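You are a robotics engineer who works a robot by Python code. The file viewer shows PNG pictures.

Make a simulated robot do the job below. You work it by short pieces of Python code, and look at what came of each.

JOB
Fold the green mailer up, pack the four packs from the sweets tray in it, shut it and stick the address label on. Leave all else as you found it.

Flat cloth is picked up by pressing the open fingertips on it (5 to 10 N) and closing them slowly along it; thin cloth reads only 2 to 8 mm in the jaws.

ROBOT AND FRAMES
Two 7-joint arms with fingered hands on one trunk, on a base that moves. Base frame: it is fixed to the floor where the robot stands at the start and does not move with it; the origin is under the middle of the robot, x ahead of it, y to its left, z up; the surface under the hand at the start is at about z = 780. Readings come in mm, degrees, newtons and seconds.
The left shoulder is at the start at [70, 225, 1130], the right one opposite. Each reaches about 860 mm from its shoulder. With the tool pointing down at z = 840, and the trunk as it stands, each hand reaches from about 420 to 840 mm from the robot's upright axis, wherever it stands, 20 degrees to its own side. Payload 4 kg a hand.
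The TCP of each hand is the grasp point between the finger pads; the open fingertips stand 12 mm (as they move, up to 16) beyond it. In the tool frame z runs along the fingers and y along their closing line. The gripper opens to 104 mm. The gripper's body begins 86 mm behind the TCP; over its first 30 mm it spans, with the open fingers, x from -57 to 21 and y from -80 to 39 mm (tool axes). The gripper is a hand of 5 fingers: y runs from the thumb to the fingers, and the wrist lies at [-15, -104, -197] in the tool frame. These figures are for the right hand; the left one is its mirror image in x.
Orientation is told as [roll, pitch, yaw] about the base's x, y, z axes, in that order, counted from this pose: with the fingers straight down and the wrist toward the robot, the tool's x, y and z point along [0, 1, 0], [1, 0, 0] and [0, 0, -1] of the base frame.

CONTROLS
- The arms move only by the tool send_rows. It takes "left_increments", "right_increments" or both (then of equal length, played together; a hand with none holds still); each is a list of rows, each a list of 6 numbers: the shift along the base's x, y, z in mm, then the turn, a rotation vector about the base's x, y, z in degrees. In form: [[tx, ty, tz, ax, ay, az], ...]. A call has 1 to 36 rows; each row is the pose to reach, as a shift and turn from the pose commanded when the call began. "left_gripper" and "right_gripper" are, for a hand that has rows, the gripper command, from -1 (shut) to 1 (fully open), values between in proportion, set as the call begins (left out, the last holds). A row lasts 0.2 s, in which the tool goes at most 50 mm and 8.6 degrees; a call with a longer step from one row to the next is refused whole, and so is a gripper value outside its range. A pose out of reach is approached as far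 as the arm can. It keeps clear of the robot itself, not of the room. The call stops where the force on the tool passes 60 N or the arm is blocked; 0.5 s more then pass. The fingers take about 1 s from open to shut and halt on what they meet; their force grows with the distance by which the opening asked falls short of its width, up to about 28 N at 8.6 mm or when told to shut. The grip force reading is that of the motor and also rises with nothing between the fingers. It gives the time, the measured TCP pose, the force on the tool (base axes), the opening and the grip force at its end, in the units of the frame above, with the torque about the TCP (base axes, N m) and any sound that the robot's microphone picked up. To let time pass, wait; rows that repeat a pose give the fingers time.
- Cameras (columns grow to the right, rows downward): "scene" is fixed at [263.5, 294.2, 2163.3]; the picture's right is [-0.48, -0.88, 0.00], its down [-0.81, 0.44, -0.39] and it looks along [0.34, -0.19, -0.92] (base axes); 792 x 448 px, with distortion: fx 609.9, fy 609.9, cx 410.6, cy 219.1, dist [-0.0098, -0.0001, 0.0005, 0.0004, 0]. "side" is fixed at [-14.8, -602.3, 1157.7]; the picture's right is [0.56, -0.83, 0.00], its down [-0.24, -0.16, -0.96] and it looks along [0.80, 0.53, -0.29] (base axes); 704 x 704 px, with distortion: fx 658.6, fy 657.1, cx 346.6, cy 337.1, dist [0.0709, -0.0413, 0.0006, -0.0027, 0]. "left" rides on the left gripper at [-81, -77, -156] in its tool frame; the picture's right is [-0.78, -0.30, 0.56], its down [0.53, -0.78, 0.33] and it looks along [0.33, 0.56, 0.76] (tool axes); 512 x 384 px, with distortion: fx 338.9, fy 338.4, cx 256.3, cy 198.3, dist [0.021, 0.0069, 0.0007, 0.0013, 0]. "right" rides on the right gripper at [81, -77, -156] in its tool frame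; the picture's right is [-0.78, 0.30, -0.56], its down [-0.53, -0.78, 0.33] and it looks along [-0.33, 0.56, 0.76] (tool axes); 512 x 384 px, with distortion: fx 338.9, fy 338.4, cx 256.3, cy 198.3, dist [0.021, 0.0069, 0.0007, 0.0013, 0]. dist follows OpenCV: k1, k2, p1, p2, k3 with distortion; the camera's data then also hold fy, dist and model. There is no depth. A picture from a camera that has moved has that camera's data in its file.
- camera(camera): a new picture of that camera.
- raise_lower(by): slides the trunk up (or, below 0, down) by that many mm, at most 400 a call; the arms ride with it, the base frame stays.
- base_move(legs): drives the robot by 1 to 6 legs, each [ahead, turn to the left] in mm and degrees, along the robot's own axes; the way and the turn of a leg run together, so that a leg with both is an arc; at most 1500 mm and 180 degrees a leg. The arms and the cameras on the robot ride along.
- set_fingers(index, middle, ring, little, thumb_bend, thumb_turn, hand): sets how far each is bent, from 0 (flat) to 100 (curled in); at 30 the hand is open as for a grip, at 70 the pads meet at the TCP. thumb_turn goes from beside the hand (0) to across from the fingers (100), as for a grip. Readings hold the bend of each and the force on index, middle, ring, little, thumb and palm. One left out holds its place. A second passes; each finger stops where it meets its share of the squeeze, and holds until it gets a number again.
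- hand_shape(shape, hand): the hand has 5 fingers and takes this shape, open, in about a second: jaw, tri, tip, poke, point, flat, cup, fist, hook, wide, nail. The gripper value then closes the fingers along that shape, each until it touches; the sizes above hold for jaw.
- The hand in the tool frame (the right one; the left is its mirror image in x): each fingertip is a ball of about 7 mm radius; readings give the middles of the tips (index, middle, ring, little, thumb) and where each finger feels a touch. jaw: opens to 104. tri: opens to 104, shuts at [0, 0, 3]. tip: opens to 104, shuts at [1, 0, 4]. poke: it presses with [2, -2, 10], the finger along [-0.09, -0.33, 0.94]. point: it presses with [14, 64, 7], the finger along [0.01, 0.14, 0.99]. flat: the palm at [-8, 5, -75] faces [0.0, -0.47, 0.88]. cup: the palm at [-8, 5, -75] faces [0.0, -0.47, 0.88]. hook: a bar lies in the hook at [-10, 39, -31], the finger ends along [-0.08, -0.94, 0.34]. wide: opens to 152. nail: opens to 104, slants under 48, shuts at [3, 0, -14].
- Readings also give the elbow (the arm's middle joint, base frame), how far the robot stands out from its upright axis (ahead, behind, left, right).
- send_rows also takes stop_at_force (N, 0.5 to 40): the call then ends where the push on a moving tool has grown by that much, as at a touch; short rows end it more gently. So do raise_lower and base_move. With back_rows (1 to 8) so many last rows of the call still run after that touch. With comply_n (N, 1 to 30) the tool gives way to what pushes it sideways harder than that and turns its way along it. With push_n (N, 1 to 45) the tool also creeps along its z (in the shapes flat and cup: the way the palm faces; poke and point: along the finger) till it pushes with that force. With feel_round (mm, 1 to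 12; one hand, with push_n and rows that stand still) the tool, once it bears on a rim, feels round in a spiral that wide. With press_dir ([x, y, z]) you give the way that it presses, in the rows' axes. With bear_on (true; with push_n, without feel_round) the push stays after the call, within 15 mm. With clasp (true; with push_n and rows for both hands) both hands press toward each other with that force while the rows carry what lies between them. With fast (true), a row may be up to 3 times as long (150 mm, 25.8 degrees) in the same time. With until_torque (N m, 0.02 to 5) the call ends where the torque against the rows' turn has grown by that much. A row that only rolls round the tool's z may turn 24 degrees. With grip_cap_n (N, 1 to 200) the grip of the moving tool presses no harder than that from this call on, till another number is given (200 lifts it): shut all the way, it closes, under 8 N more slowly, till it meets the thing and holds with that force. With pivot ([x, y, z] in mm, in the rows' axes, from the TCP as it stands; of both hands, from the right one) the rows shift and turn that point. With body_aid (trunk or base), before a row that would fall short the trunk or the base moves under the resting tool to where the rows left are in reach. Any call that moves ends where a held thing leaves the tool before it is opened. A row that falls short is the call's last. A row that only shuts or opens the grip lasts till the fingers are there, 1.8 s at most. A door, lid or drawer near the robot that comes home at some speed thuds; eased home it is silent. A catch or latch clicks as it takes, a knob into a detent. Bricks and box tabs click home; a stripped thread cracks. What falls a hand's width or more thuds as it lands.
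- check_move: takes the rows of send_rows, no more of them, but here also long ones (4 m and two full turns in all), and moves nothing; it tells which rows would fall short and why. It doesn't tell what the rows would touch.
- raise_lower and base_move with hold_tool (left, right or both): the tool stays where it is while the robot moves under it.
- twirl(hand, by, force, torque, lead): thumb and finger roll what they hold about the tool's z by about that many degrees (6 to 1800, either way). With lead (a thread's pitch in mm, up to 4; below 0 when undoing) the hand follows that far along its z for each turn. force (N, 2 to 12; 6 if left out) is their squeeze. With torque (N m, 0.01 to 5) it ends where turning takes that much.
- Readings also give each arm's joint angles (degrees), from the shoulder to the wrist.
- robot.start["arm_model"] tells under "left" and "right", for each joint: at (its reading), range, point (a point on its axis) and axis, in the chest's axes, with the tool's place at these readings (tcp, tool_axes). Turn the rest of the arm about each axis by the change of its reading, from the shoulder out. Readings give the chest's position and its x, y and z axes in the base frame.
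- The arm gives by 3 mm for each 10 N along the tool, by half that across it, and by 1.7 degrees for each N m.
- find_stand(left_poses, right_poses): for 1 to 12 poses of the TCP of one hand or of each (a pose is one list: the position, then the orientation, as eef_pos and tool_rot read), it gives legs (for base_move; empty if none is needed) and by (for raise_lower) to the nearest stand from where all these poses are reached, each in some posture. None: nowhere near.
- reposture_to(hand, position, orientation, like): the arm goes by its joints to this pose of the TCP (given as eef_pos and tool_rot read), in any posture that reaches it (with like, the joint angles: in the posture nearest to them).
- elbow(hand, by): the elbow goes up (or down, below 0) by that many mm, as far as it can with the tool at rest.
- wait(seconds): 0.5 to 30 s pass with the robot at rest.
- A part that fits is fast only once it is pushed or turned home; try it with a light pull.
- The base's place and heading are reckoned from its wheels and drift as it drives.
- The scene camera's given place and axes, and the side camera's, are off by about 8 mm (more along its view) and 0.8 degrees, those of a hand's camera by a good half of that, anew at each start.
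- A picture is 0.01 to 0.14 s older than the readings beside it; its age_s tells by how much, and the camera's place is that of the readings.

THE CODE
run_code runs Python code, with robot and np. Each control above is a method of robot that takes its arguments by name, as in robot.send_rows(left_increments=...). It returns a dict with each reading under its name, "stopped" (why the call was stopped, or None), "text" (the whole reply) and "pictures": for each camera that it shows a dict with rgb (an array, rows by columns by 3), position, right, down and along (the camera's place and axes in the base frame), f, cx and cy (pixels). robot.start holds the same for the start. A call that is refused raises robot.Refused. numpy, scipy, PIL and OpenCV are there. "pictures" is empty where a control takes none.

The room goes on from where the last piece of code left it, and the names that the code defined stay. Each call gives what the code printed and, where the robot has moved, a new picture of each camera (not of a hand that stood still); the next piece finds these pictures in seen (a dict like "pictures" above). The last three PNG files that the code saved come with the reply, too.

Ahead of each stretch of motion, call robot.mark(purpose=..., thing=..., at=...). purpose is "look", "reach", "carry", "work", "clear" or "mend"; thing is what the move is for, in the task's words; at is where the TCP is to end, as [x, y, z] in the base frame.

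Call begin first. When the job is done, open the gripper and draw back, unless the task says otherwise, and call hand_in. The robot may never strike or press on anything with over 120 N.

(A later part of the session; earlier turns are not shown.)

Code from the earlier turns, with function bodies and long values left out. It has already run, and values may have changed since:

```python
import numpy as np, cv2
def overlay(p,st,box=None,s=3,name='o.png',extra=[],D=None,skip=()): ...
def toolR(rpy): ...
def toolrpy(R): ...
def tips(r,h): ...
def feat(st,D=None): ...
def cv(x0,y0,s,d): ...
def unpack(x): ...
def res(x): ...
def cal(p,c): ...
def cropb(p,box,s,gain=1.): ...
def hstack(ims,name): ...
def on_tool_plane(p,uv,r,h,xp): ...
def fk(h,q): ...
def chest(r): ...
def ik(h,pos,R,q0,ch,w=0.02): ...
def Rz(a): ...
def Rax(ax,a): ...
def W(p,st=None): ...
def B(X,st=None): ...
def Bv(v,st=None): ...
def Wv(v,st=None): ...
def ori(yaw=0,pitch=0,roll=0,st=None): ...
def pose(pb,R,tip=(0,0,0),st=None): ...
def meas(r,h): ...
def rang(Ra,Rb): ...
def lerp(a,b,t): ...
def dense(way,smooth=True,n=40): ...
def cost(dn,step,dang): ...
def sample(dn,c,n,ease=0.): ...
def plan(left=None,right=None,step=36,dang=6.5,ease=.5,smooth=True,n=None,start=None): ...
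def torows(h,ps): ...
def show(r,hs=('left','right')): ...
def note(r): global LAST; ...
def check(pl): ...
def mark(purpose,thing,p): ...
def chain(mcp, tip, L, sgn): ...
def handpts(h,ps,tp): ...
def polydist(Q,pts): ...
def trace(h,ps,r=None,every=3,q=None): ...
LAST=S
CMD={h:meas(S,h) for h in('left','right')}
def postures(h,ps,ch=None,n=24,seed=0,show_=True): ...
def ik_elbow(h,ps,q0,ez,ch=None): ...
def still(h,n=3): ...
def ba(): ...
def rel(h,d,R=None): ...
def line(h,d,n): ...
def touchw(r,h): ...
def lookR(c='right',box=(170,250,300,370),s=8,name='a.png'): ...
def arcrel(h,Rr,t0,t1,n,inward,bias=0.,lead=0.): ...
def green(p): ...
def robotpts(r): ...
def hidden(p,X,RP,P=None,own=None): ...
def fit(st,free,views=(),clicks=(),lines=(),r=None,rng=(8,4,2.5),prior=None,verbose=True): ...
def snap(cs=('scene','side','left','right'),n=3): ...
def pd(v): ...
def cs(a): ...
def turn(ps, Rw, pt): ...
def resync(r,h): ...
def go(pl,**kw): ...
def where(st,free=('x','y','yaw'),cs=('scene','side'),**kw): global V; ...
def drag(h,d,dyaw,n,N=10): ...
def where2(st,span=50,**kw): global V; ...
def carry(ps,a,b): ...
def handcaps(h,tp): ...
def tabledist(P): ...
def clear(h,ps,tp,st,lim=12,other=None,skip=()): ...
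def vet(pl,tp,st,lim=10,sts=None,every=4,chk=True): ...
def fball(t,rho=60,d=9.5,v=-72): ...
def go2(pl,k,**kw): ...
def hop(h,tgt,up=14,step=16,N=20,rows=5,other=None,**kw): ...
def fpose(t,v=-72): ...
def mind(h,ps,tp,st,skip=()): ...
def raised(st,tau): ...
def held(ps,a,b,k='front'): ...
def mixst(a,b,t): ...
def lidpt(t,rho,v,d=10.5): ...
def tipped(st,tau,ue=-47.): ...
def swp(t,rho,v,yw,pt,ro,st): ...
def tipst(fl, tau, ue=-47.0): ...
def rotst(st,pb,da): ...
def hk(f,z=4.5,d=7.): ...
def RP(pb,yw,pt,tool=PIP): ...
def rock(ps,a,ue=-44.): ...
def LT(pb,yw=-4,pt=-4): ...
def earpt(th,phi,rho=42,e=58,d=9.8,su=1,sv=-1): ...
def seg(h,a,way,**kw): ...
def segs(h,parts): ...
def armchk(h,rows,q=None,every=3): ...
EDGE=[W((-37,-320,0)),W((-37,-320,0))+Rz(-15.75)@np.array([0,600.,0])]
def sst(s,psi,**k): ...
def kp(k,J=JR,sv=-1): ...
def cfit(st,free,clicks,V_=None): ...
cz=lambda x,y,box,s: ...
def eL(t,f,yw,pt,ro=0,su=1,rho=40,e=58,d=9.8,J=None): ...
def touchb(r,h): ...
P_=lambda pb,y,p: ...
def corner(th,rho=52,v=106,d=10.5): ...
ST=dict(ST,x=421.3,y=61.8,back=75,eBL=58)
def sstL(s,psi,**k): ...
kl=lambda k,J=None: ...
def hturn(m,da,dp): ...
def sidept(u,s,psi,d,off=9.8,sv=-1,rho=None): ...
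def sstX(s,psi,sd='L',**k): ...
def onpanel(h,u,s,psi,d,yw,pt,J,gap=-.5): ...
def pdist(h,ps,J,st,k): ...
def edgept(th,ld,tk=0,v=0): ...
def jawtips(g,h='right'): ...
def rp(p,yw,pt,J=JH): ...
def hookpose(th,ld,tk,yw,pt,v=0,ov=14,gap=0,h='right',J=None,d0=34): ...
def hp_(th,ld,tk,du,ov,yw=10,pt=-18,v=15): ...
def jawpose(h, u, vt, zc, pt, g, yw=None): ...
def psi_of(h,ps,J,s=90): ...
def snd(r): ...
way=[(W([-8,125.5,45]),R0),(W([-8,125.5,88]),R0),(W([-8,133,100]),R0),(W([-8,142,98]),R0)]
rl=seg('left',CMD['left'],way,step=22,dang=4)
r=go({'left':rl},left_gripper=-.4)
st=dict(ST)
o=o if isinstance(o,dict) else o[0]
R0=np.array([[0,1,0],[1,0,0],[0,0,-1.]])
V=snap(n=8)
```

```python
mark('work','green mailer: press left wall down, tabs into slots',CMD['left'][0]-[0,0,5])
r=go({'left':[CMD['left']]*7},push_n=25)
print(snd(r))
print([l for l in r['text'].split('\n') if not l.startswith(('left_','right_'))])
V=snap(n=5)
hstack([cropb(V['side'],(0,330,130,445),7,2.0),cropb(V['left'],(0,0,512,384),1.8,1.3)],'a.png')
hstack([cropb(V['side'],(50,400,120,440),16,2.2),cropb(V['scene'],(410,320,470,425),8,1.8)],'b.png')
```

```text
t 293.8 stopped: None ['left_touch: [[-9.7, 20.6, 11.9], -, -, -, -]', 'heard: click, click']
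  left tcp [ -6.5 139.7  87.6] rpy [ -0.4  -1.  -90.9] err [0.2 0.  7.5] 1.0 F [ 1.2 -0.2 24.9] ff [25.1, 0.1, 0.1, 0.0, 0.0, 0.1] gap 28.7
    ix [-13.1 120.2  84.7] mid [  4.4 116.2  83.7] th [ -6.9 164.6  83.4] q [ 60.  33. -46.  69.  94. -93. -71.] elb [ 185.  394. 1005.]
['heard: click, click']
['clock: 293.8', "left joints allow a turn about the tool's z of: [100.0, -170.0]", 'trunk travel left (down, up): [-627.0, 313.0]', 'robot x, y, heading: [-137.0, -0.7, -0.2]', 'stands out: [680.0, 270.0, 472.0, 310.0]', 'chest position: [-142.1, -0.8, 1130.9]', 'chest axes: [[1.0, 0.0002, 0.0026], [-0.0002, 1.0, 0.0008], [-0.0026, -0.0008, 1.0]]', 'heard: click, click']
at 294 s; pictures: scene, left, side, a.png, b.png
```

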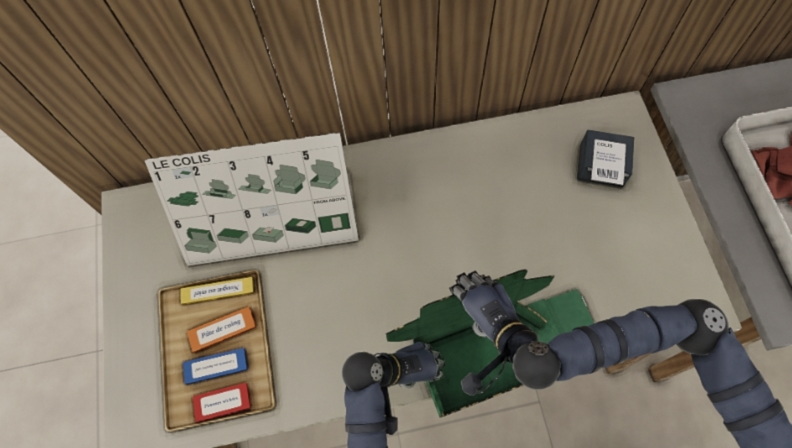

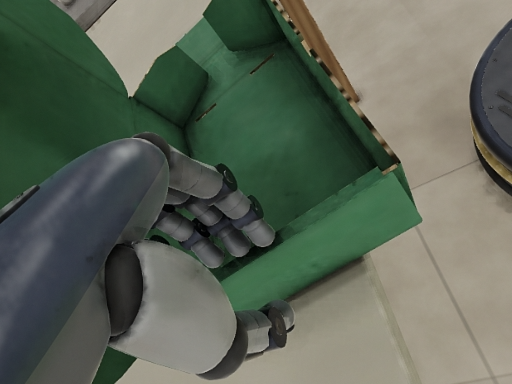

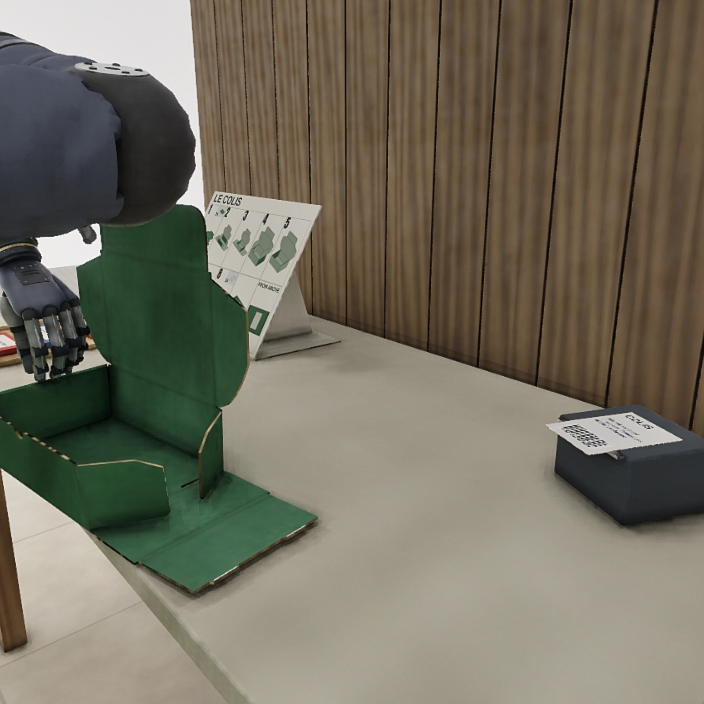

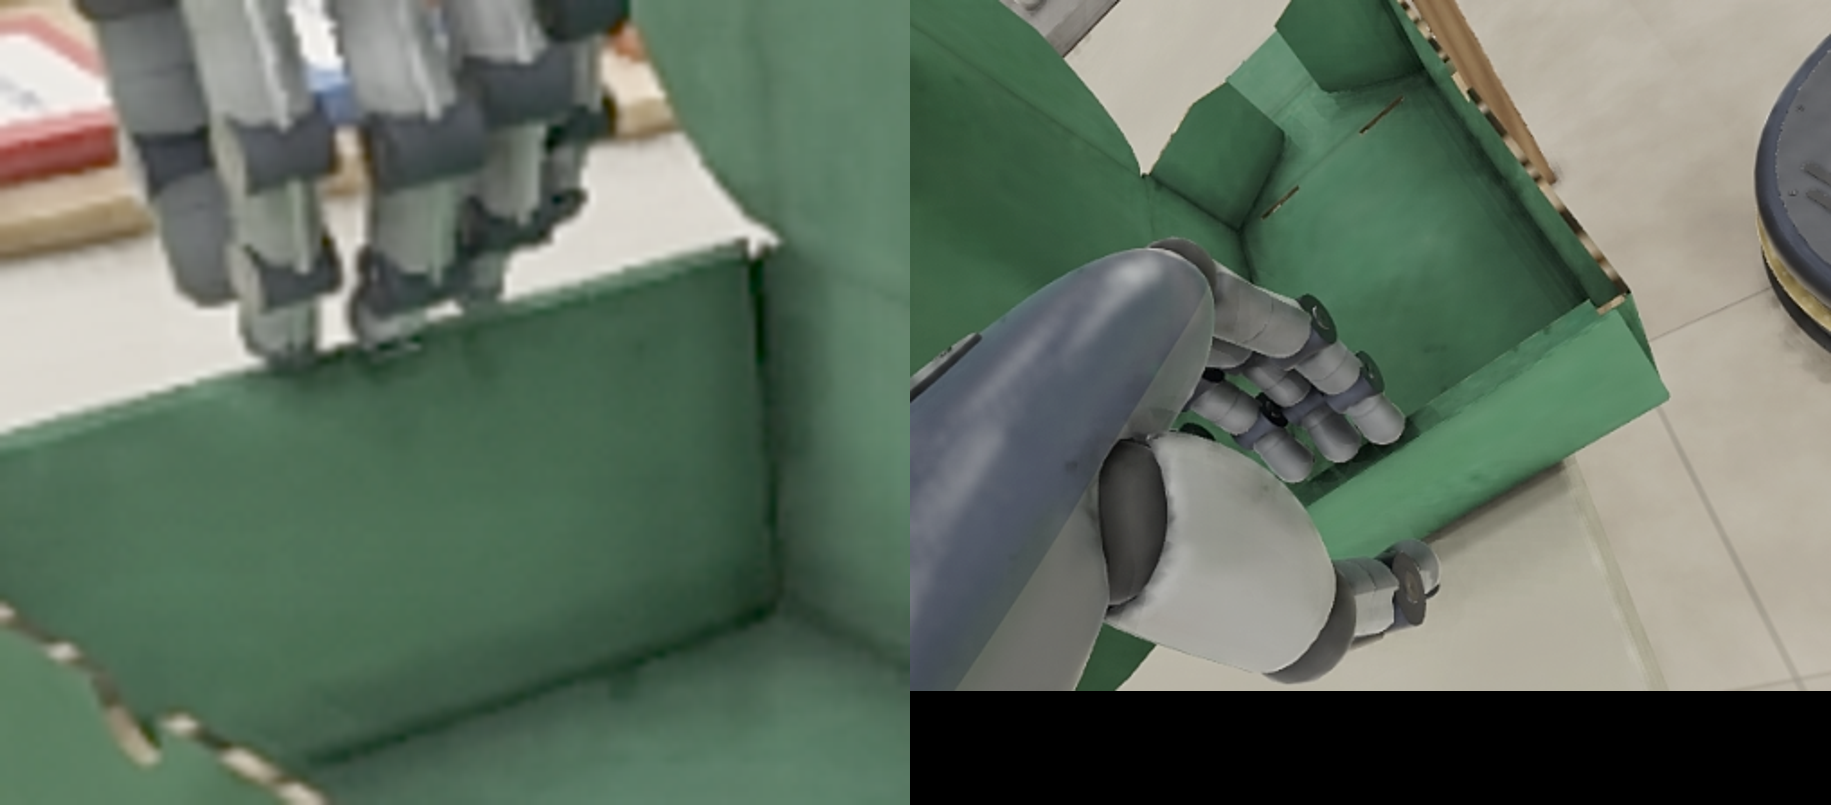

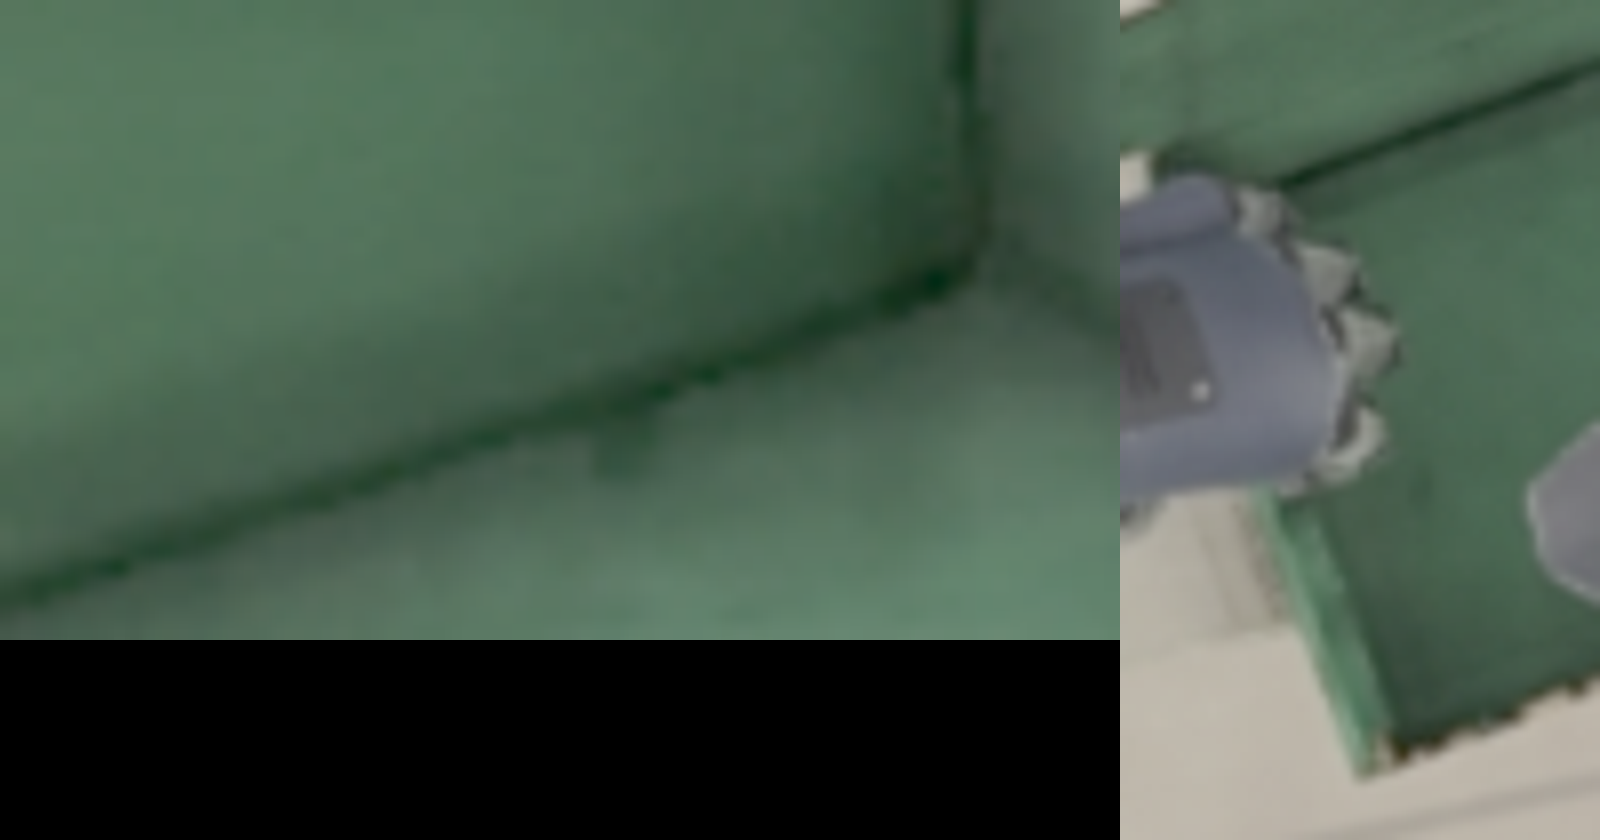

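```python
V=snap(n=3)
o=fit(dict(ST),('x','y','yaw','back','lid','front','eFR','eBR','sR'),[V['scene'],V['side'],V['left']],rng=(6,4,2.5))
o=o if isinstance(o,dict) else o[0]
ST.update({k:round(float(o[k]),1) for k in ('x','y','yaw','eFR','eBR','sR')});print(ST)
print(EDGE)
JR=jawtips(.2,'right')
def ev(u,v,z,yw=0,pt=0): return (W([u,v,z]),ori(yw,pt))
for v in (-180,-170,-160):
    print(v,clear('right',ev(-4,v,48),JR,dict(ST,back=88),lim=25))
for v in (-108,-104,-100,-96):
    print(v,clear('right',ev(-4,v,48),JR,dict(ST,eFR=135,eBR=135,back=88),lim=8))
piv=meas(LAST,'left');piv=piv[0]+piv[1]@np.array(LAST['left_touch'][0]);print(piv,B(piv))
def rotabout(ps,a,c): return (c+Rz(a)@(ps[0]-c),Rz(a)@ps[1])
def strot(st,a,c):
    p=c+Rz(a)@(np.array([st['x'],st['y'],c[2]])-c);return dict(st,x=p[0],y=p[1],yaw=st['yaw']+a)
ST2=strot(ST,-11,piv);print(ST2)
E2=np.array([B(e,ST2) if len(e)==3 else B([*e,780],ST2) for e in EDGE]);print(E2.round())
```

```text
fit n 322 med 0.93 {'x': (422.5, 0.2), 'y': (51.4, 0.2), 'yaw': (-7.7, 0.1), 'back': (90.7, 0.3), 'lid': (-1.6, 0.5), 'front': (86.1, 0.2), 'eFR': (54.0, 60.0), 'eBR': (53.4, 1.6), 'sR': (2.7, 0.1)}
{'x': 422.5, 'y': 51.4, 'z': 783.0, 'yaw': -7.7, 'front': 84, 'back': 90, 'eBR': 53.4, 'eFR': 54.0, 'sR': 2.7, 'eBL': 90, 'eFL': 90, 'lid': -2, 'sL': 91, 'tL': 90, 'iL': 90}
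[array([ 285.38, -242.42,  783.  ]), array([448.24, 335.05, 783.  ])]
-180 ['thM-eFR:11', 'ixM-eBR:2']
-170 ['thM-eFR:3', 'ixM-eBR:-7']
-160 ['thM-eFR:-5', 'ixM-eBR:-7']
-108 ['thM-eFR:6', 'ixM-eBR:1']
-104 ['thM-eFR:3', 'ixM-eBR:-1']
-100 ['thM-eFR:0', 'ixM-eBR:-4']
-96 ['thM-eFR:-2', 'ixM-eBR:-6']
[423.55 171.34 859.13] [-15.03 119.    76.13]
{'x': np.float64(399.6340049802395), 'y': np.float64(53.80389411284429), 'z': 783.0, 'yaw': -18.7, 'front': 84, 'back': 90, 'eBR': 53.4, 'eFR': 54.0, 'sR': 2.7, 'eBL': 90, 'eFL': 90, 'lid': -2, 'sL': 91, 'tL': 90, 'iL': 90}
[[ -13. -317.    0.]
 [ -44.  282.    0.]]
at 294 s; pictures: none, as the robot has not moved
```

```python
ST['front']=85
for u in (-6,-9):
  for v in (-106,-102,-98):
    print(u,v,clear('right',ev(u,v,52),JR,dict(ST,eFR=135,eBR=135,back=89),lim=8))
for v in (-200,-190):
    print(v,clear('right',ev(-8,v,52),JR,dict(ST,back=86),lim=25))
m=meas(LAST,'right');resync(LAST,'right')
wayA=[(m[0]+[0,0,36],m[1]),(W([20,-70,300]),ori(7,-14)),(W([-12,-175,170]),ori(3,-6)),(W([-10,-197,85]),ori(0,-1)),ev(-8,-188,55),ev(-8,-160,52),ev(-8,-115,52)]
rowsA=seg('right',CMD['right'],wayA[:5],step=38,dang=6.5)
print(len(rowsA),[clear('right',p,JR,dict(ST,back=88),lim=14) for p in rowsA])
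q=armchk('right',rowsA+wayA[5:],None,3)
q=armchk('right',[rotabout(ev(-8,-102,52),-11,piv)],q,1)
ST1=dict(ST);ST.update(ST2)
for yw in (26,40):
  for k in ((-115,0,0,45,58,yw,-57),(-50,0,0,42,58,yw,-57)):
    ps=kp(k,JR,sv=-1);print(k,ps[0].round(),clear('right',ps,JR,ST,lim=20))
    qq=armchk('right',[lerp(ev(-8,-190,90),ps,t) for t in np.linspace(.1,1,10)],q,9)
ST.update(ST1)
```

```text
-6 -106 ['thM-eFR:3', 'ixM-eBR:2']
-6 -102 ['thM-eFR:-0', 'ixM-eBR:-1']
-6 -98 ['thM-eFR:-3', 'ixM-eBR:-3']
-9 -106 ['thM-eFR:1', 'ixM-eBR:4']
-9 -102 ['thM-eFR:-2', 'ixM-eBR:1']
-9 -98 ['thM-eFR:-5', 'ixM-eBR:-1']
-200 ['ixM-eBR:15']
-190 ['thM-eFR:22', 'ixM-eBR:6']
13 [['mid-tuck:-1'], ['mid-tuck:13'], [], [], [], [], [], [], [], [], [], [], ['ixM-eBR:6']]
r 0 [ 95.   7. -76.  86.  41. -90.  72.] e 0.0 0.0 elb [ 256. -244. 1165.] cam 449 lim 25
r 3 [ 94.  18. -73. 101.  46. -97.  74.] e 0.0 0.0 elb [ 247. -307. 1161.] cam 395 lim 18
r 6 [ 87.  33. -74. 117.  47. -98.  78.] e 0.0 0.0 elb [ 214. -390. 1120.] cam 315 lim 17
r 9 [ 76.  42. -79. 120.  41. -90.  80.] e 0.0 0.0 elb [ 179. -432. 1072.] cam 272 lim 24
r 12 [ 69.  41. -83. 115.  36. -85.  82.] e 0.0 0.0 elb [ 175. -426. 1040.] cam 285 lim 29
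r 14 [ 70.  28. -84. 107.  35. -89.  86.] e 0.0 0.0 elb [ 211. -362. 1029.] cam 354 lim 26
r 0 [  68.   22.  -84.  110.   33. -103.  100.] e 0.0 0.0 elb [ 219. -329. 1014.] cam 388 lim 12
(-115, 0, 0, 45, 58, 26, -57) [ 184. -141.  696.] []
r 0 [  67.   39.  -86.  131.   28. -103.  100.] e 0.0 0.0 elb [ 175. -419. 1028.] cam 295 lim 12
r 9 [  33.   38. -127.  106.  -76. -106.  122.] e 0.0 0.0 elb [  66. -415.  898.] cam 330 lim 9
(-50, 0, 0, 42, 58, 26, -57) [ 247. -159.  696.] ['midP-iR:14']
r 0 [  67.   40.  -85.  130.   28. -102.  100.] e 0.0 0.0 elb [ 175. -420. 1029.] cam 293 lim 13
r 9 [  41.   40. -127.  104.  -70. -100.  128.] e 0.0 0.0 elb [  91. -425.  924.] cam 312 lim 15
(-115, 0, 0, 45, 58, 40, -57) [ 183. -148.  696.] []
r 0 [  67.   40.  -85.  131.   28. -101.  100.] e 0.0 0.0 elb [ 171. -424. 1029.] cam 288 lim 13
r 9 [  37.   46. -130.  106.  -85.  -93.  130.] e 0.0 0.0 elb [  63. -451.  931.] cam 283 lim 17
(-50, 0, 0, 42, 58, 40, -57) [ 246. -166.  696.] ['midP-iR:14', 'lit-table:15']
r 0 [  67.   41.  -85.  130.   28. -100.   99.] e 0.0 0.0 elb [ 171. -425. 1030.] cam 287 lim 14
r 9 [  40.   49. -123.  102.  -84.  -83.  136.] e 0.0 0.0 elb [  66. -465.  949.] cam 263 lim 24
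at 294 s; pictures: none, as the robot has not moved
```

```python
wayA=[(m[0]+[2,0,36],m[1]),(W([20,-70,305]),ori(7,-14)),(W([-12,-175,175]),ori(3,-6)),(W([-10,-200,90]),ori(0,-1)),ev(-8,-193,58),ev(-7.5,-170,52)]
rowsA=seg('right',CMD['right'],wayA,step=38,dang=6.5)
rowsB=seg('right',rowsA[-1],[ev(-7.5,-104,52)],step=15)
print(len(rowsA),len(rowsB),[clear('right',p,JR,dict(ST,back=88),lim=10) for p in rowsA])
mark('reach','green mailer: right ears',rowsA[-1][0])
r=go({'right':rowsA[:-1]},quiet=True)
if not r['stopped']:
    rowsB=seg('right',CMD['right'],[ev(-7.5,-170,52),ev(-7.5,-104,52)],step=15)
    mark('work','green mailer: right ears in',rowsB[-1][0])
    r=go({'right':rowsB})
show(r,('left',));print(snd(r))
V=snap()
st=dict(ST,eFR=133,eBR=133,back=88)
hstack([overlay(V['scene'],st,(400,260,600,448),4.5,None),overlay(V['left'],st,(60,0,360,250),3,None)],'a.png')
hstack([cropb(V['side'],(0,330,330,620),3,1.5),cropb(V['right'],(0,0,512,384),1.8,1.3)],'b.png')
```

```text
14 5 [['mid-tuck:-2'], [], [], [], [], [], [], [], [], [], [], [], ['ixM-eBR:7'], ['thM-eFR:5', 'ixM-eBR:-9']]
  resynced right
t 300.3 stopped: None ['left_touch: [-, -, -, -, [-0.3, -17.7, 4.0]]', 'right_touch: [[14.8, 44.9, -17.8], -, -, -, [8.6, -44.0, -18.2]]']
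  right tcp [ -13.2 -103.6   53.4] rpy [ 0.   0.  -0.3] err [-5.7  0.4  1.4] 0.3 F [-0.5 -1.7 -0.5] ff [0.7, 0.0, 0.1, 0.0, 0.6, 0.0] gap 60.6
    ix [ 24.9 -97.1  49.2] mid [  24.8 -114.2   49.9] th [ -53.2 -103.5   51.9] q [ 69.  26. -84. 107.  34. -90.  87.] elb [ 218. -351. 1029.]
t 300.3 stopped: None ['left_touch: [-, -, -, -, [-0.3, -17.7, 4.0]]', 'right_touch: [[14.8, 44.9, -17.8], -, -, -, [8.6, -44.0, -18.2]]']
  left tcp [ -4.7 143.   73.1] rpy [ -0.7   0.3 -91.3] err [ 0.4  3.4 -7. ] 0.8 F [0.5 1.6 0.2] ff [0.0, 0.0, 0.0, 0.0, 1.7, 0.0] gap 33.0
    ix [-11.2 120.4  68.7] mid [  6.2 119.6  68.5] th [ -5.  167.9  69.4] q [ 59.  33. -47.  69.  93. -92. -72.] elb [ 184.  393. 1001.]
[]
at 300 s; pictures: scene, right, left, side, a.png, b.png
```

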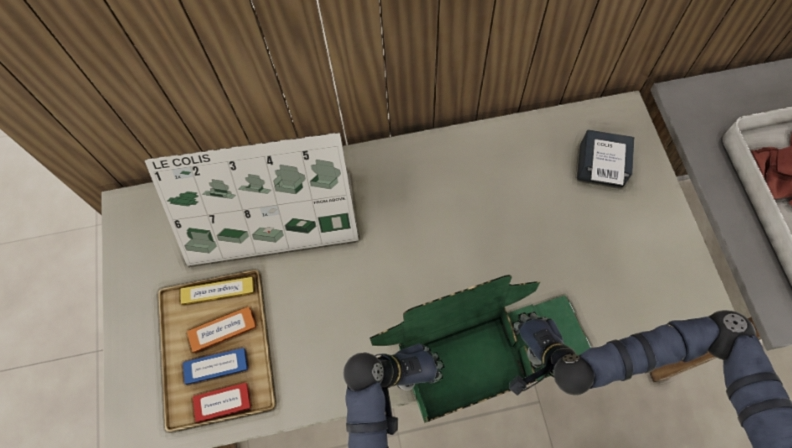

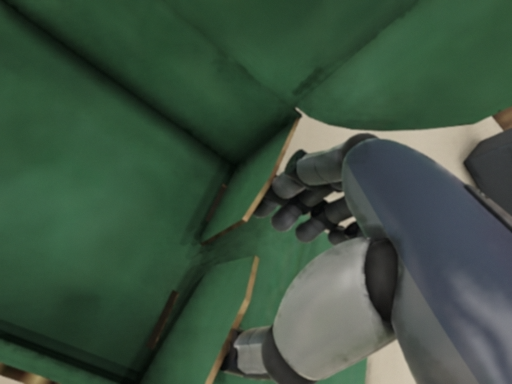

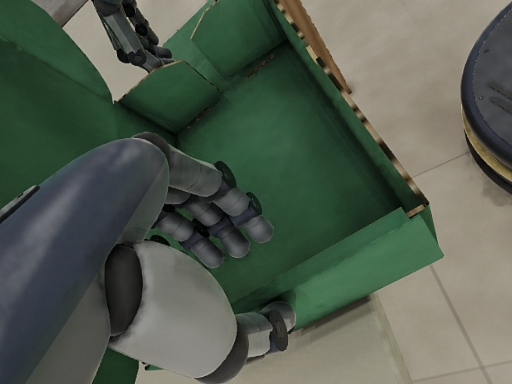

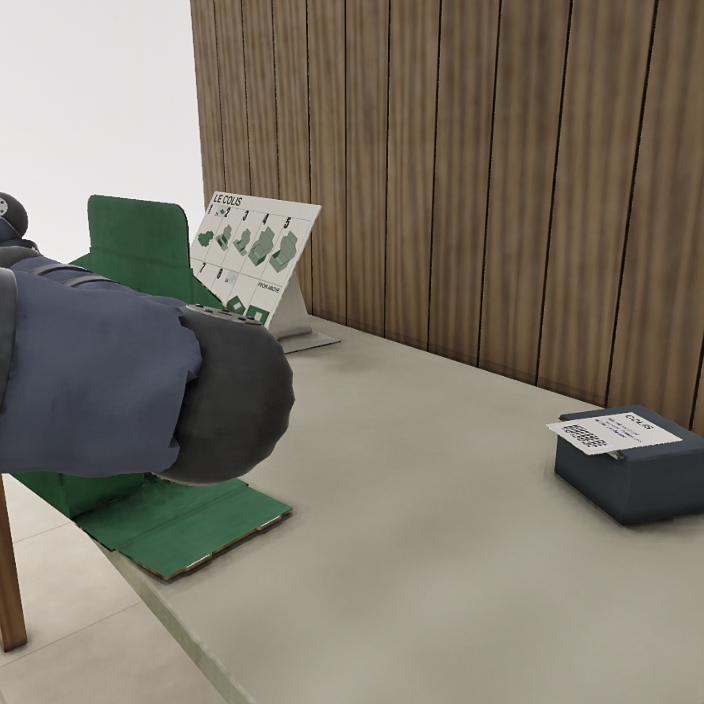

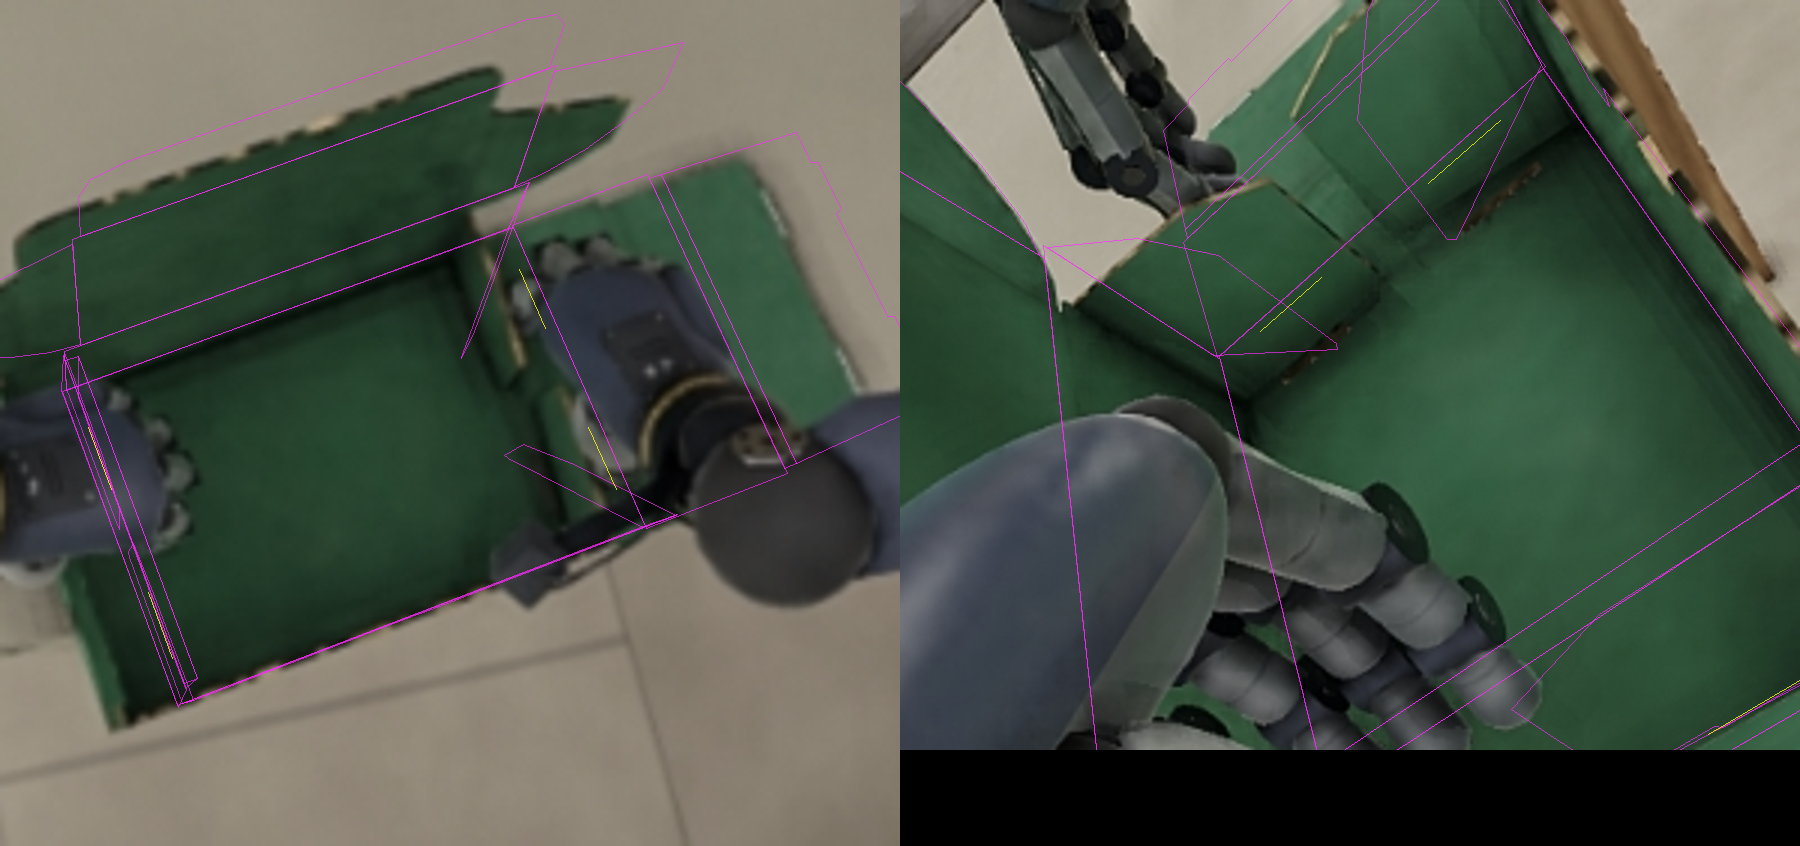

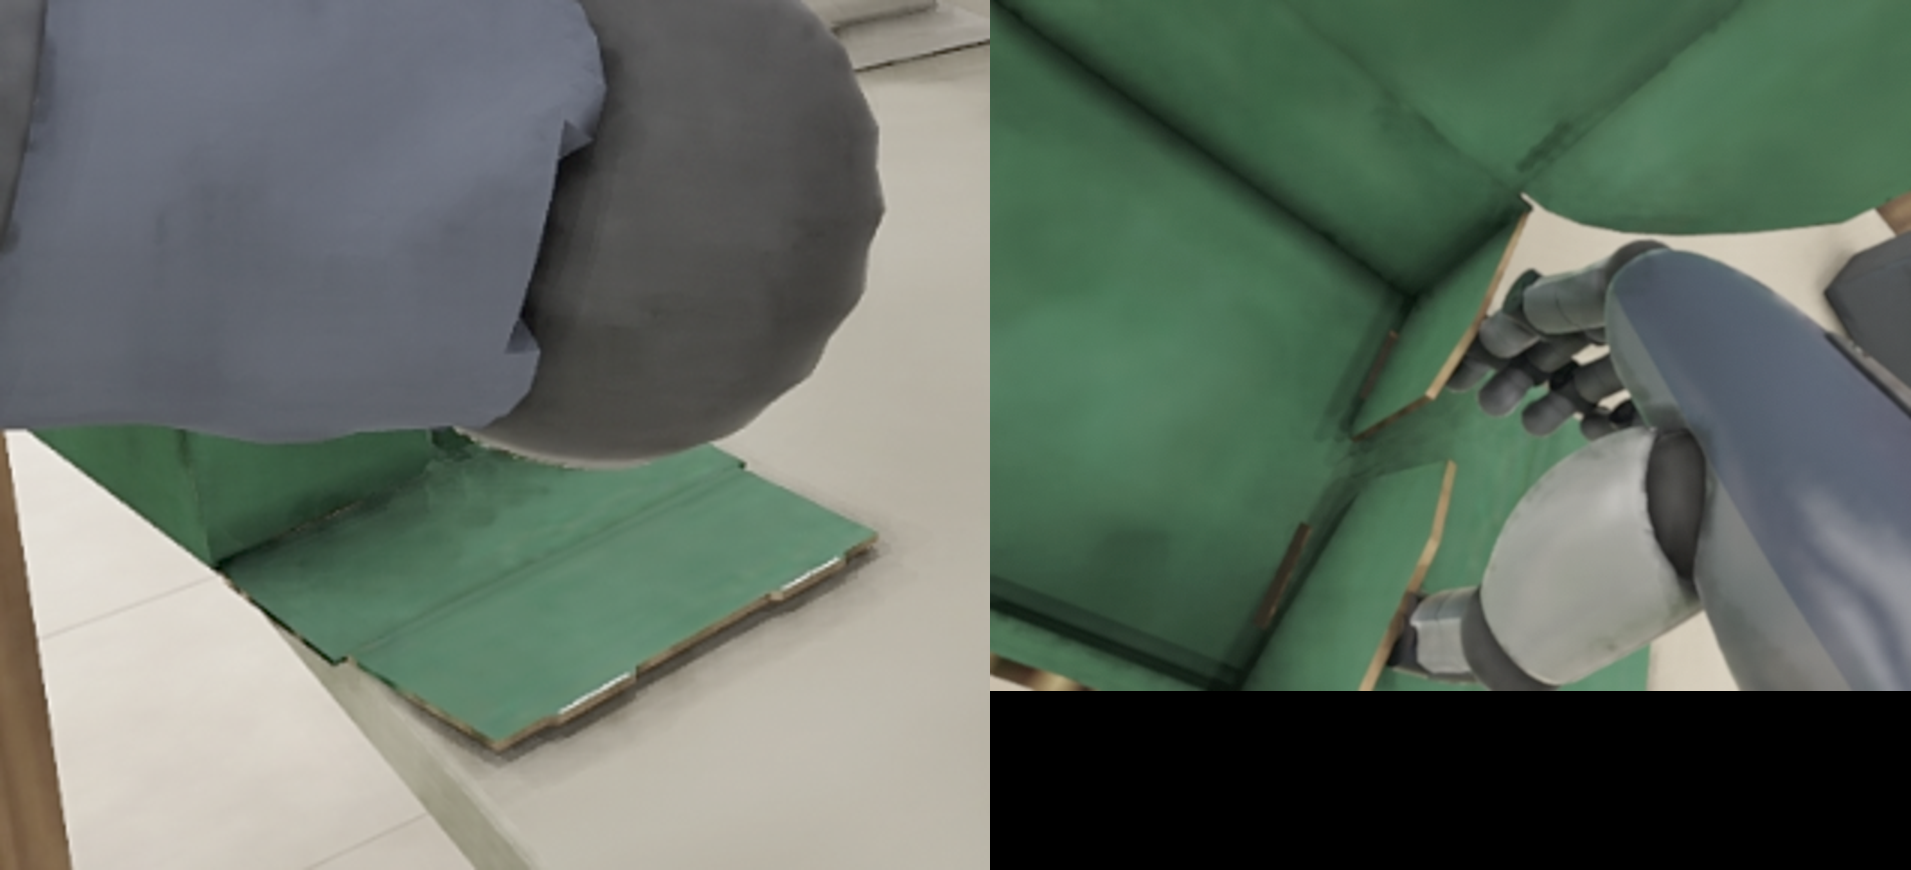

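```python
c=W([-10,37,0]);st=dict(ST,x=c[0],y=c[1],eFR=90,eBR=90,back=88)
o=fit(st,('x','y','yaw','back','lid','front','sR'),[V['scene'],V['side'],V['left'],V['right']],rng=(14,8,4,2.5))
o=o if isinstance(o,dict) else o[0]
hstack([overlay(V['scene'],o,(360,250,610,448),3.6,None),overlay(V['right'],o,None,1.8,None)],'a.png')
print([B(e,o).round() for e in EDGE])
```

```text
fit n 231 med 0.9 {'x': (427.8, 0.3), 'y': (83.9, 0.2), 'yaw': (-8.6, 0.1), 'back': (94.3, 0.4), 'lid': (-6.7, 0.6), 'front': (81.7, 0.4), 'sR': (2.0, 0.1)}
[array([ -92., -344.,    0.]), array([-17., 251.,   0.])]
at 300 s; pictures: a.png
```

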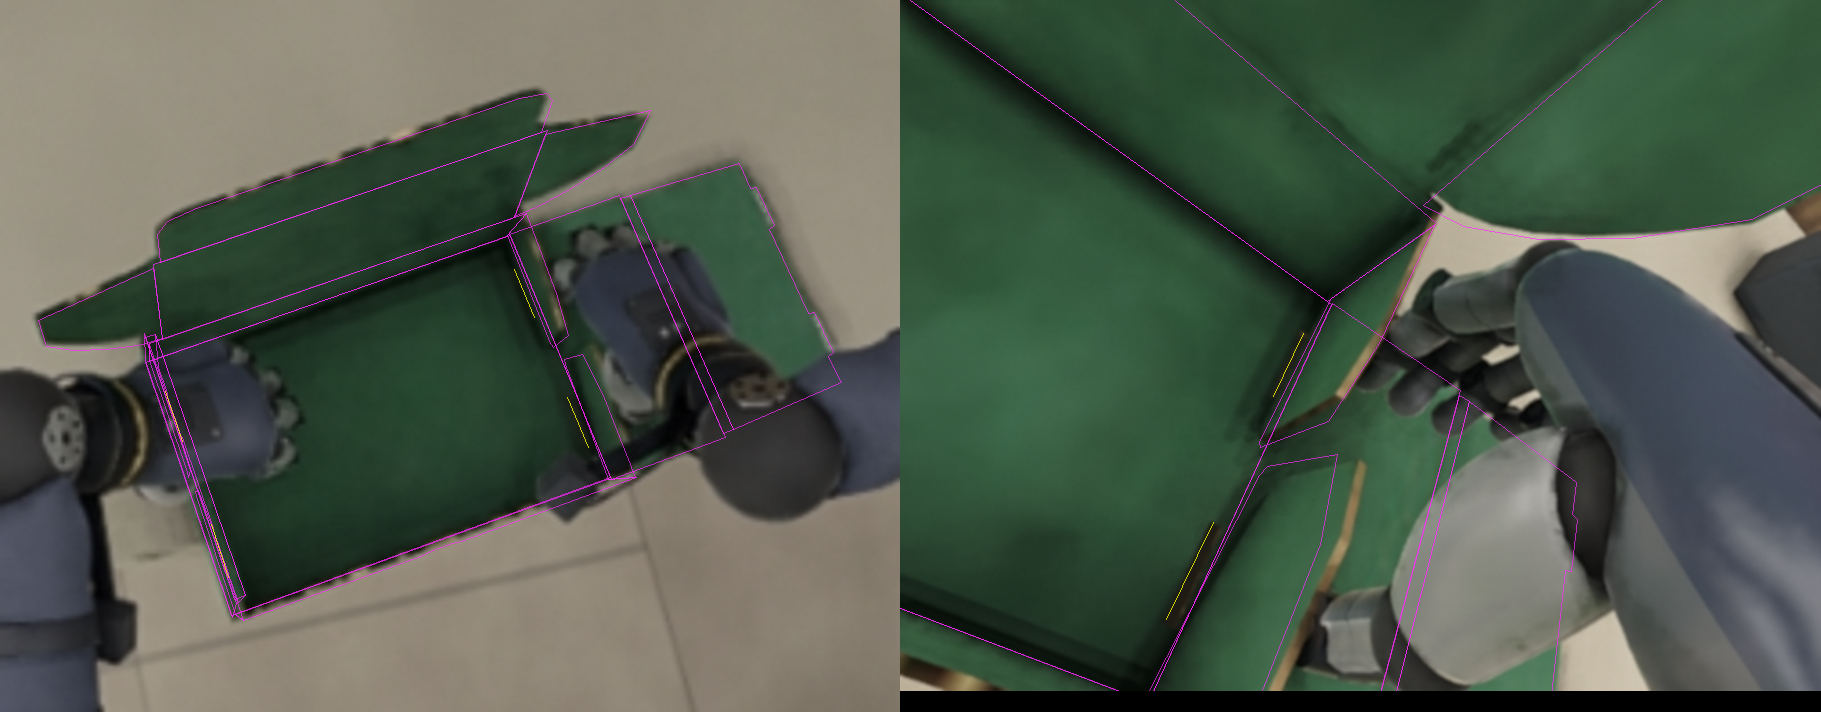

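```python
ST.update(x=427.8,y=84,yaw=-8.6,back=89,lid=-1.5,front=84,sR=2)
resync(LAST,'right');resync(LAST,'left')
pE=ev(-7.5,-102.5,52)
rowsB=[lerp(CMD['right'],pE,t) for t in (.3,.6,.85,1)]
mark('work','green mailer: right ears in',pE[0])
r=go({'right':rowsB},sync=False)
show(r,('left',))
V=snap()
st=dict(ST,eFR=133,eBR=133)
hstack([overlay(V['scene'],st,(380,260,600,448),4.2,None),overlay(V['right'],st,None,1.8,None)],'a.png')
```

```text
t 301.5 stopped: None ['left_touch: [-, -, -, -, [0.1, -17.4, 2.5]]', 'right_touch: [[14.8, 49.6, -18.6], -, -, -, [7.1, -50.6, -17.0]]']
  right tcp [  -4.3 -102.8   53.8] rpy [-0.1  0.3  0.4] err [ 3.2 -0.3  1.8] 0.5 F [ 0.3 -1.7  0. ] ff [0.7, 0.1, 0.0, 0.1, 1.1, 0.0] gap 62.2
    ix [ 33.8 -95.8  49.4] mid [  33.9 -112.9   50.1] th [ -43.4 -102.6   50.6] q [ 69.  20. -84. 101.  34. -91.  87.] elb [ 228. -321. 1023.]
t 301.5 stopped: None ['left_touch: [-, -, -, -, [0.1, -17.4, 2.5]]', 'right_touch: [[14.8, 49.6, -18.6], -, -, -, [7.1, -50.6, -17.0]]']
  left tcp [ -7.3 110.2  73.2] rpy [ -0.7   0.3 -90.4] err [0.1 0.3 0.1] 0.0 F [ 0.1  2.7 -0.1] ff [0.0, 0.0, 0.0, 0.0, 2.3, 0.1] gap 31.7
    ix [-13.4  87.5  68.8] mid [ 4.  87.  68.6] th [ -7.9 135.1  69.5] q [ 59.  33. -47.  69.  93. -92. -72.] elb [ 184.  393. 1001.]
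at 302 s; pictures: scene, right, side, a.png
```

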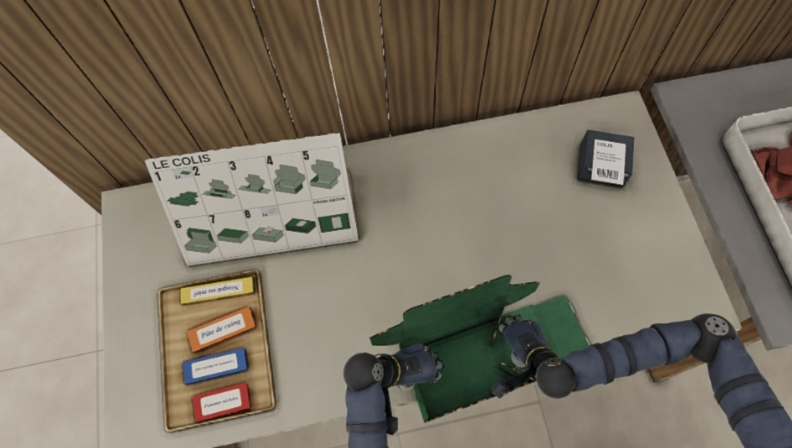

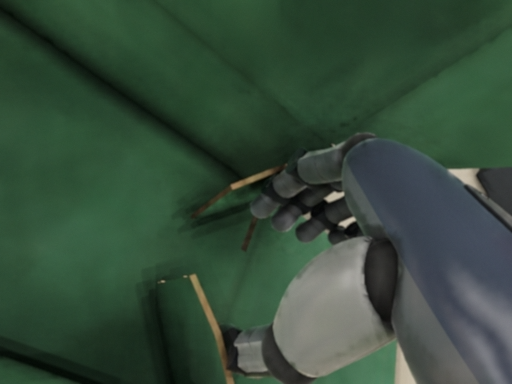

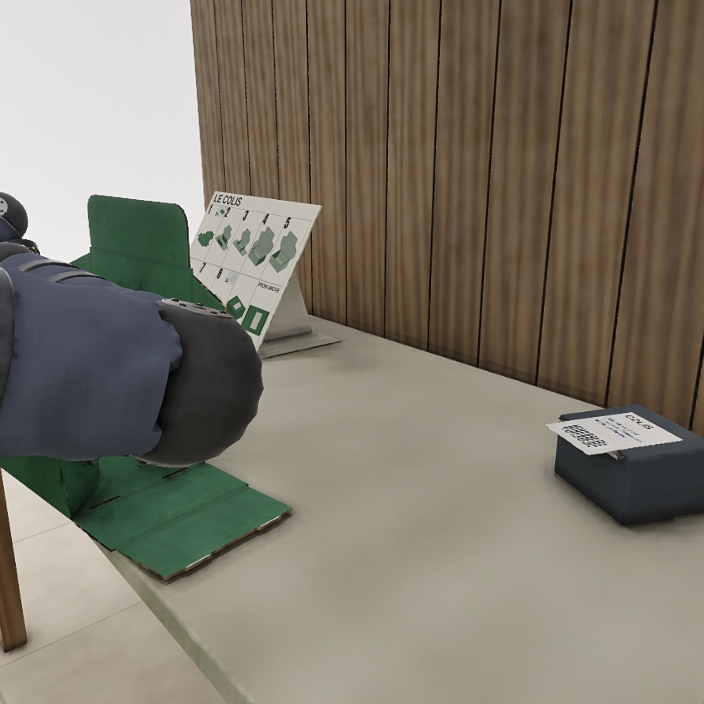

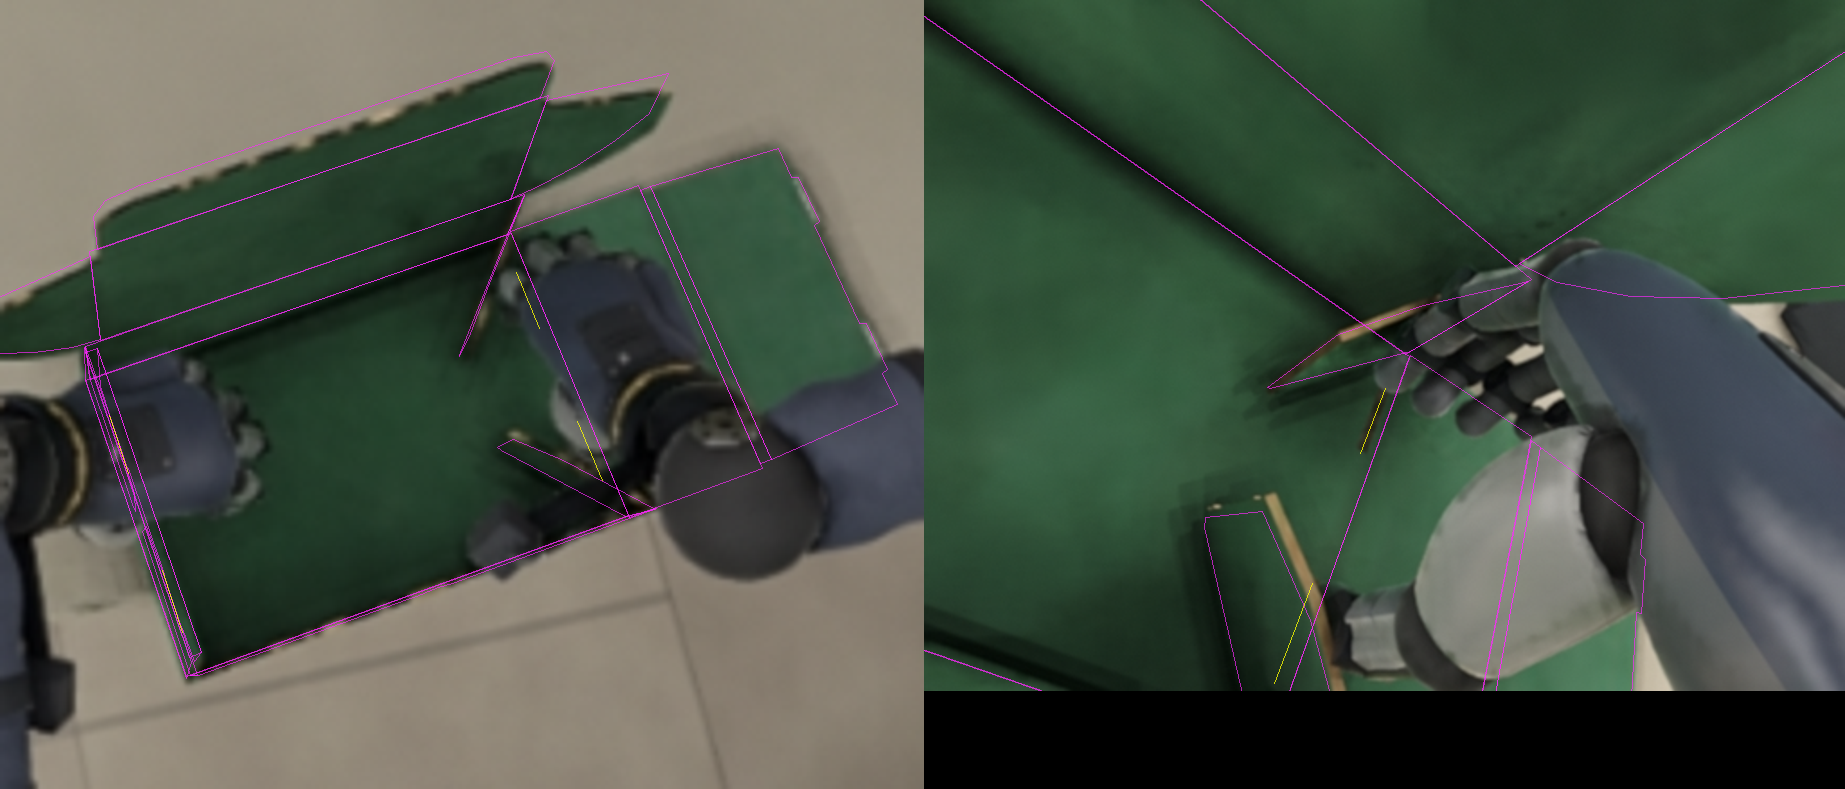

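```python
m=meas(LAST,'right');CMD['right']=m
mL=meas(LAST,'left');piv=mL[0]+mL[1]@np.array(LAST['left_touch'][4])
p1=(m[0]+Wv([-2,3.5,0]),m[1])
rows=[p1]+[rotabout(p1,-a,piv) for a in (1.2,3.4,5.8,8.2,10,10.8)]
mark('work','green mailer: turn it so the right flap overhangs',rows[-1][0])
r=go({'right':rows},sync=False)
show(r,('left',))
V=snap()
st=strot(dict(ST,eFR=134,eBR=133),-10.5,piv)
o=fit(st,('x','y','yaw','back','lid','sR'),[V['scene'],V['side'],V['right']],rng=(8,4,2.5))
o=o if isinstance(o,dict) else o[0]
hstack([overlay(V['scene'],o,(360,260,600,448),3.9,None),overlay(V['right'],o,None,1.8,None)],'a.png')
print([B(e,o).round() for e in EDGE])
```

```text
t 303.4 stopped: None ['left_touch: [-, -, -, -, [-0.5, -16.3, 3.4]]', 'right_touch: [[12.8, 49.2, -15.8], -, -, -, [6.5, -52.7, -18.0]]']
  right tcp [-50.9 -96.7  51.3] rpy [  0.1  -0.1 -10.6] err [-2.1 -1.3 -2.5] 0.5 F [ 0.5 -0.5  0.8] ff [0.8, 0.0, 0.0, 0.1, 0.7, 0.0] gap 62.3
    ix [-12.2 -97.1  47.2] mid [ -15.4 -113.9   47.8] th [-89.2 -89.   47.8] q [  68.   15.  -84.  106.   32. -105.  101.] elb [ 229. -293. 1009.]
  resynced right
t 303.4 stopped: None ['left_touch: [-, -, -, -, [-0.5, -16.3, 3.4]]', 'right_touch: [[12.8, 49.2, -15.8], -, -, -, [6.5, -52.7, -18.0]]']
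  left tcp [ -7.2 109.7  73.3] rpy [ -0.7   0.3 -90.4] err [ 0.1 -0.2  0.2] 0.0 F [-0.3  1.3  0.5] ff [0.0, 0.0, 0.0, 0.0, 0.8, 0.1] gap 31.3
    ix [-13.3  87.   68.9] mid [ 4.1 86.5 68.7] th [ -7.4 133.   70.1] q [ 60.  33. -47.  69.  93. -92. -72.] elb [184. 397. 999.]
fit n 229 med 0.87 {'x': (406.1, 0.2), 'y': (85.5, 0.3), 'yaw': (-19.5, 0.1), 'back': (93.4, 0.4), 'lid': (-5.5, 0.5), 'sR': (2.2, 0.1)}
[array([  -4., -349.,    0.]), array([-44., 249.,   0.])]
at 303 s; pictures: scene, right, side, a.png
```

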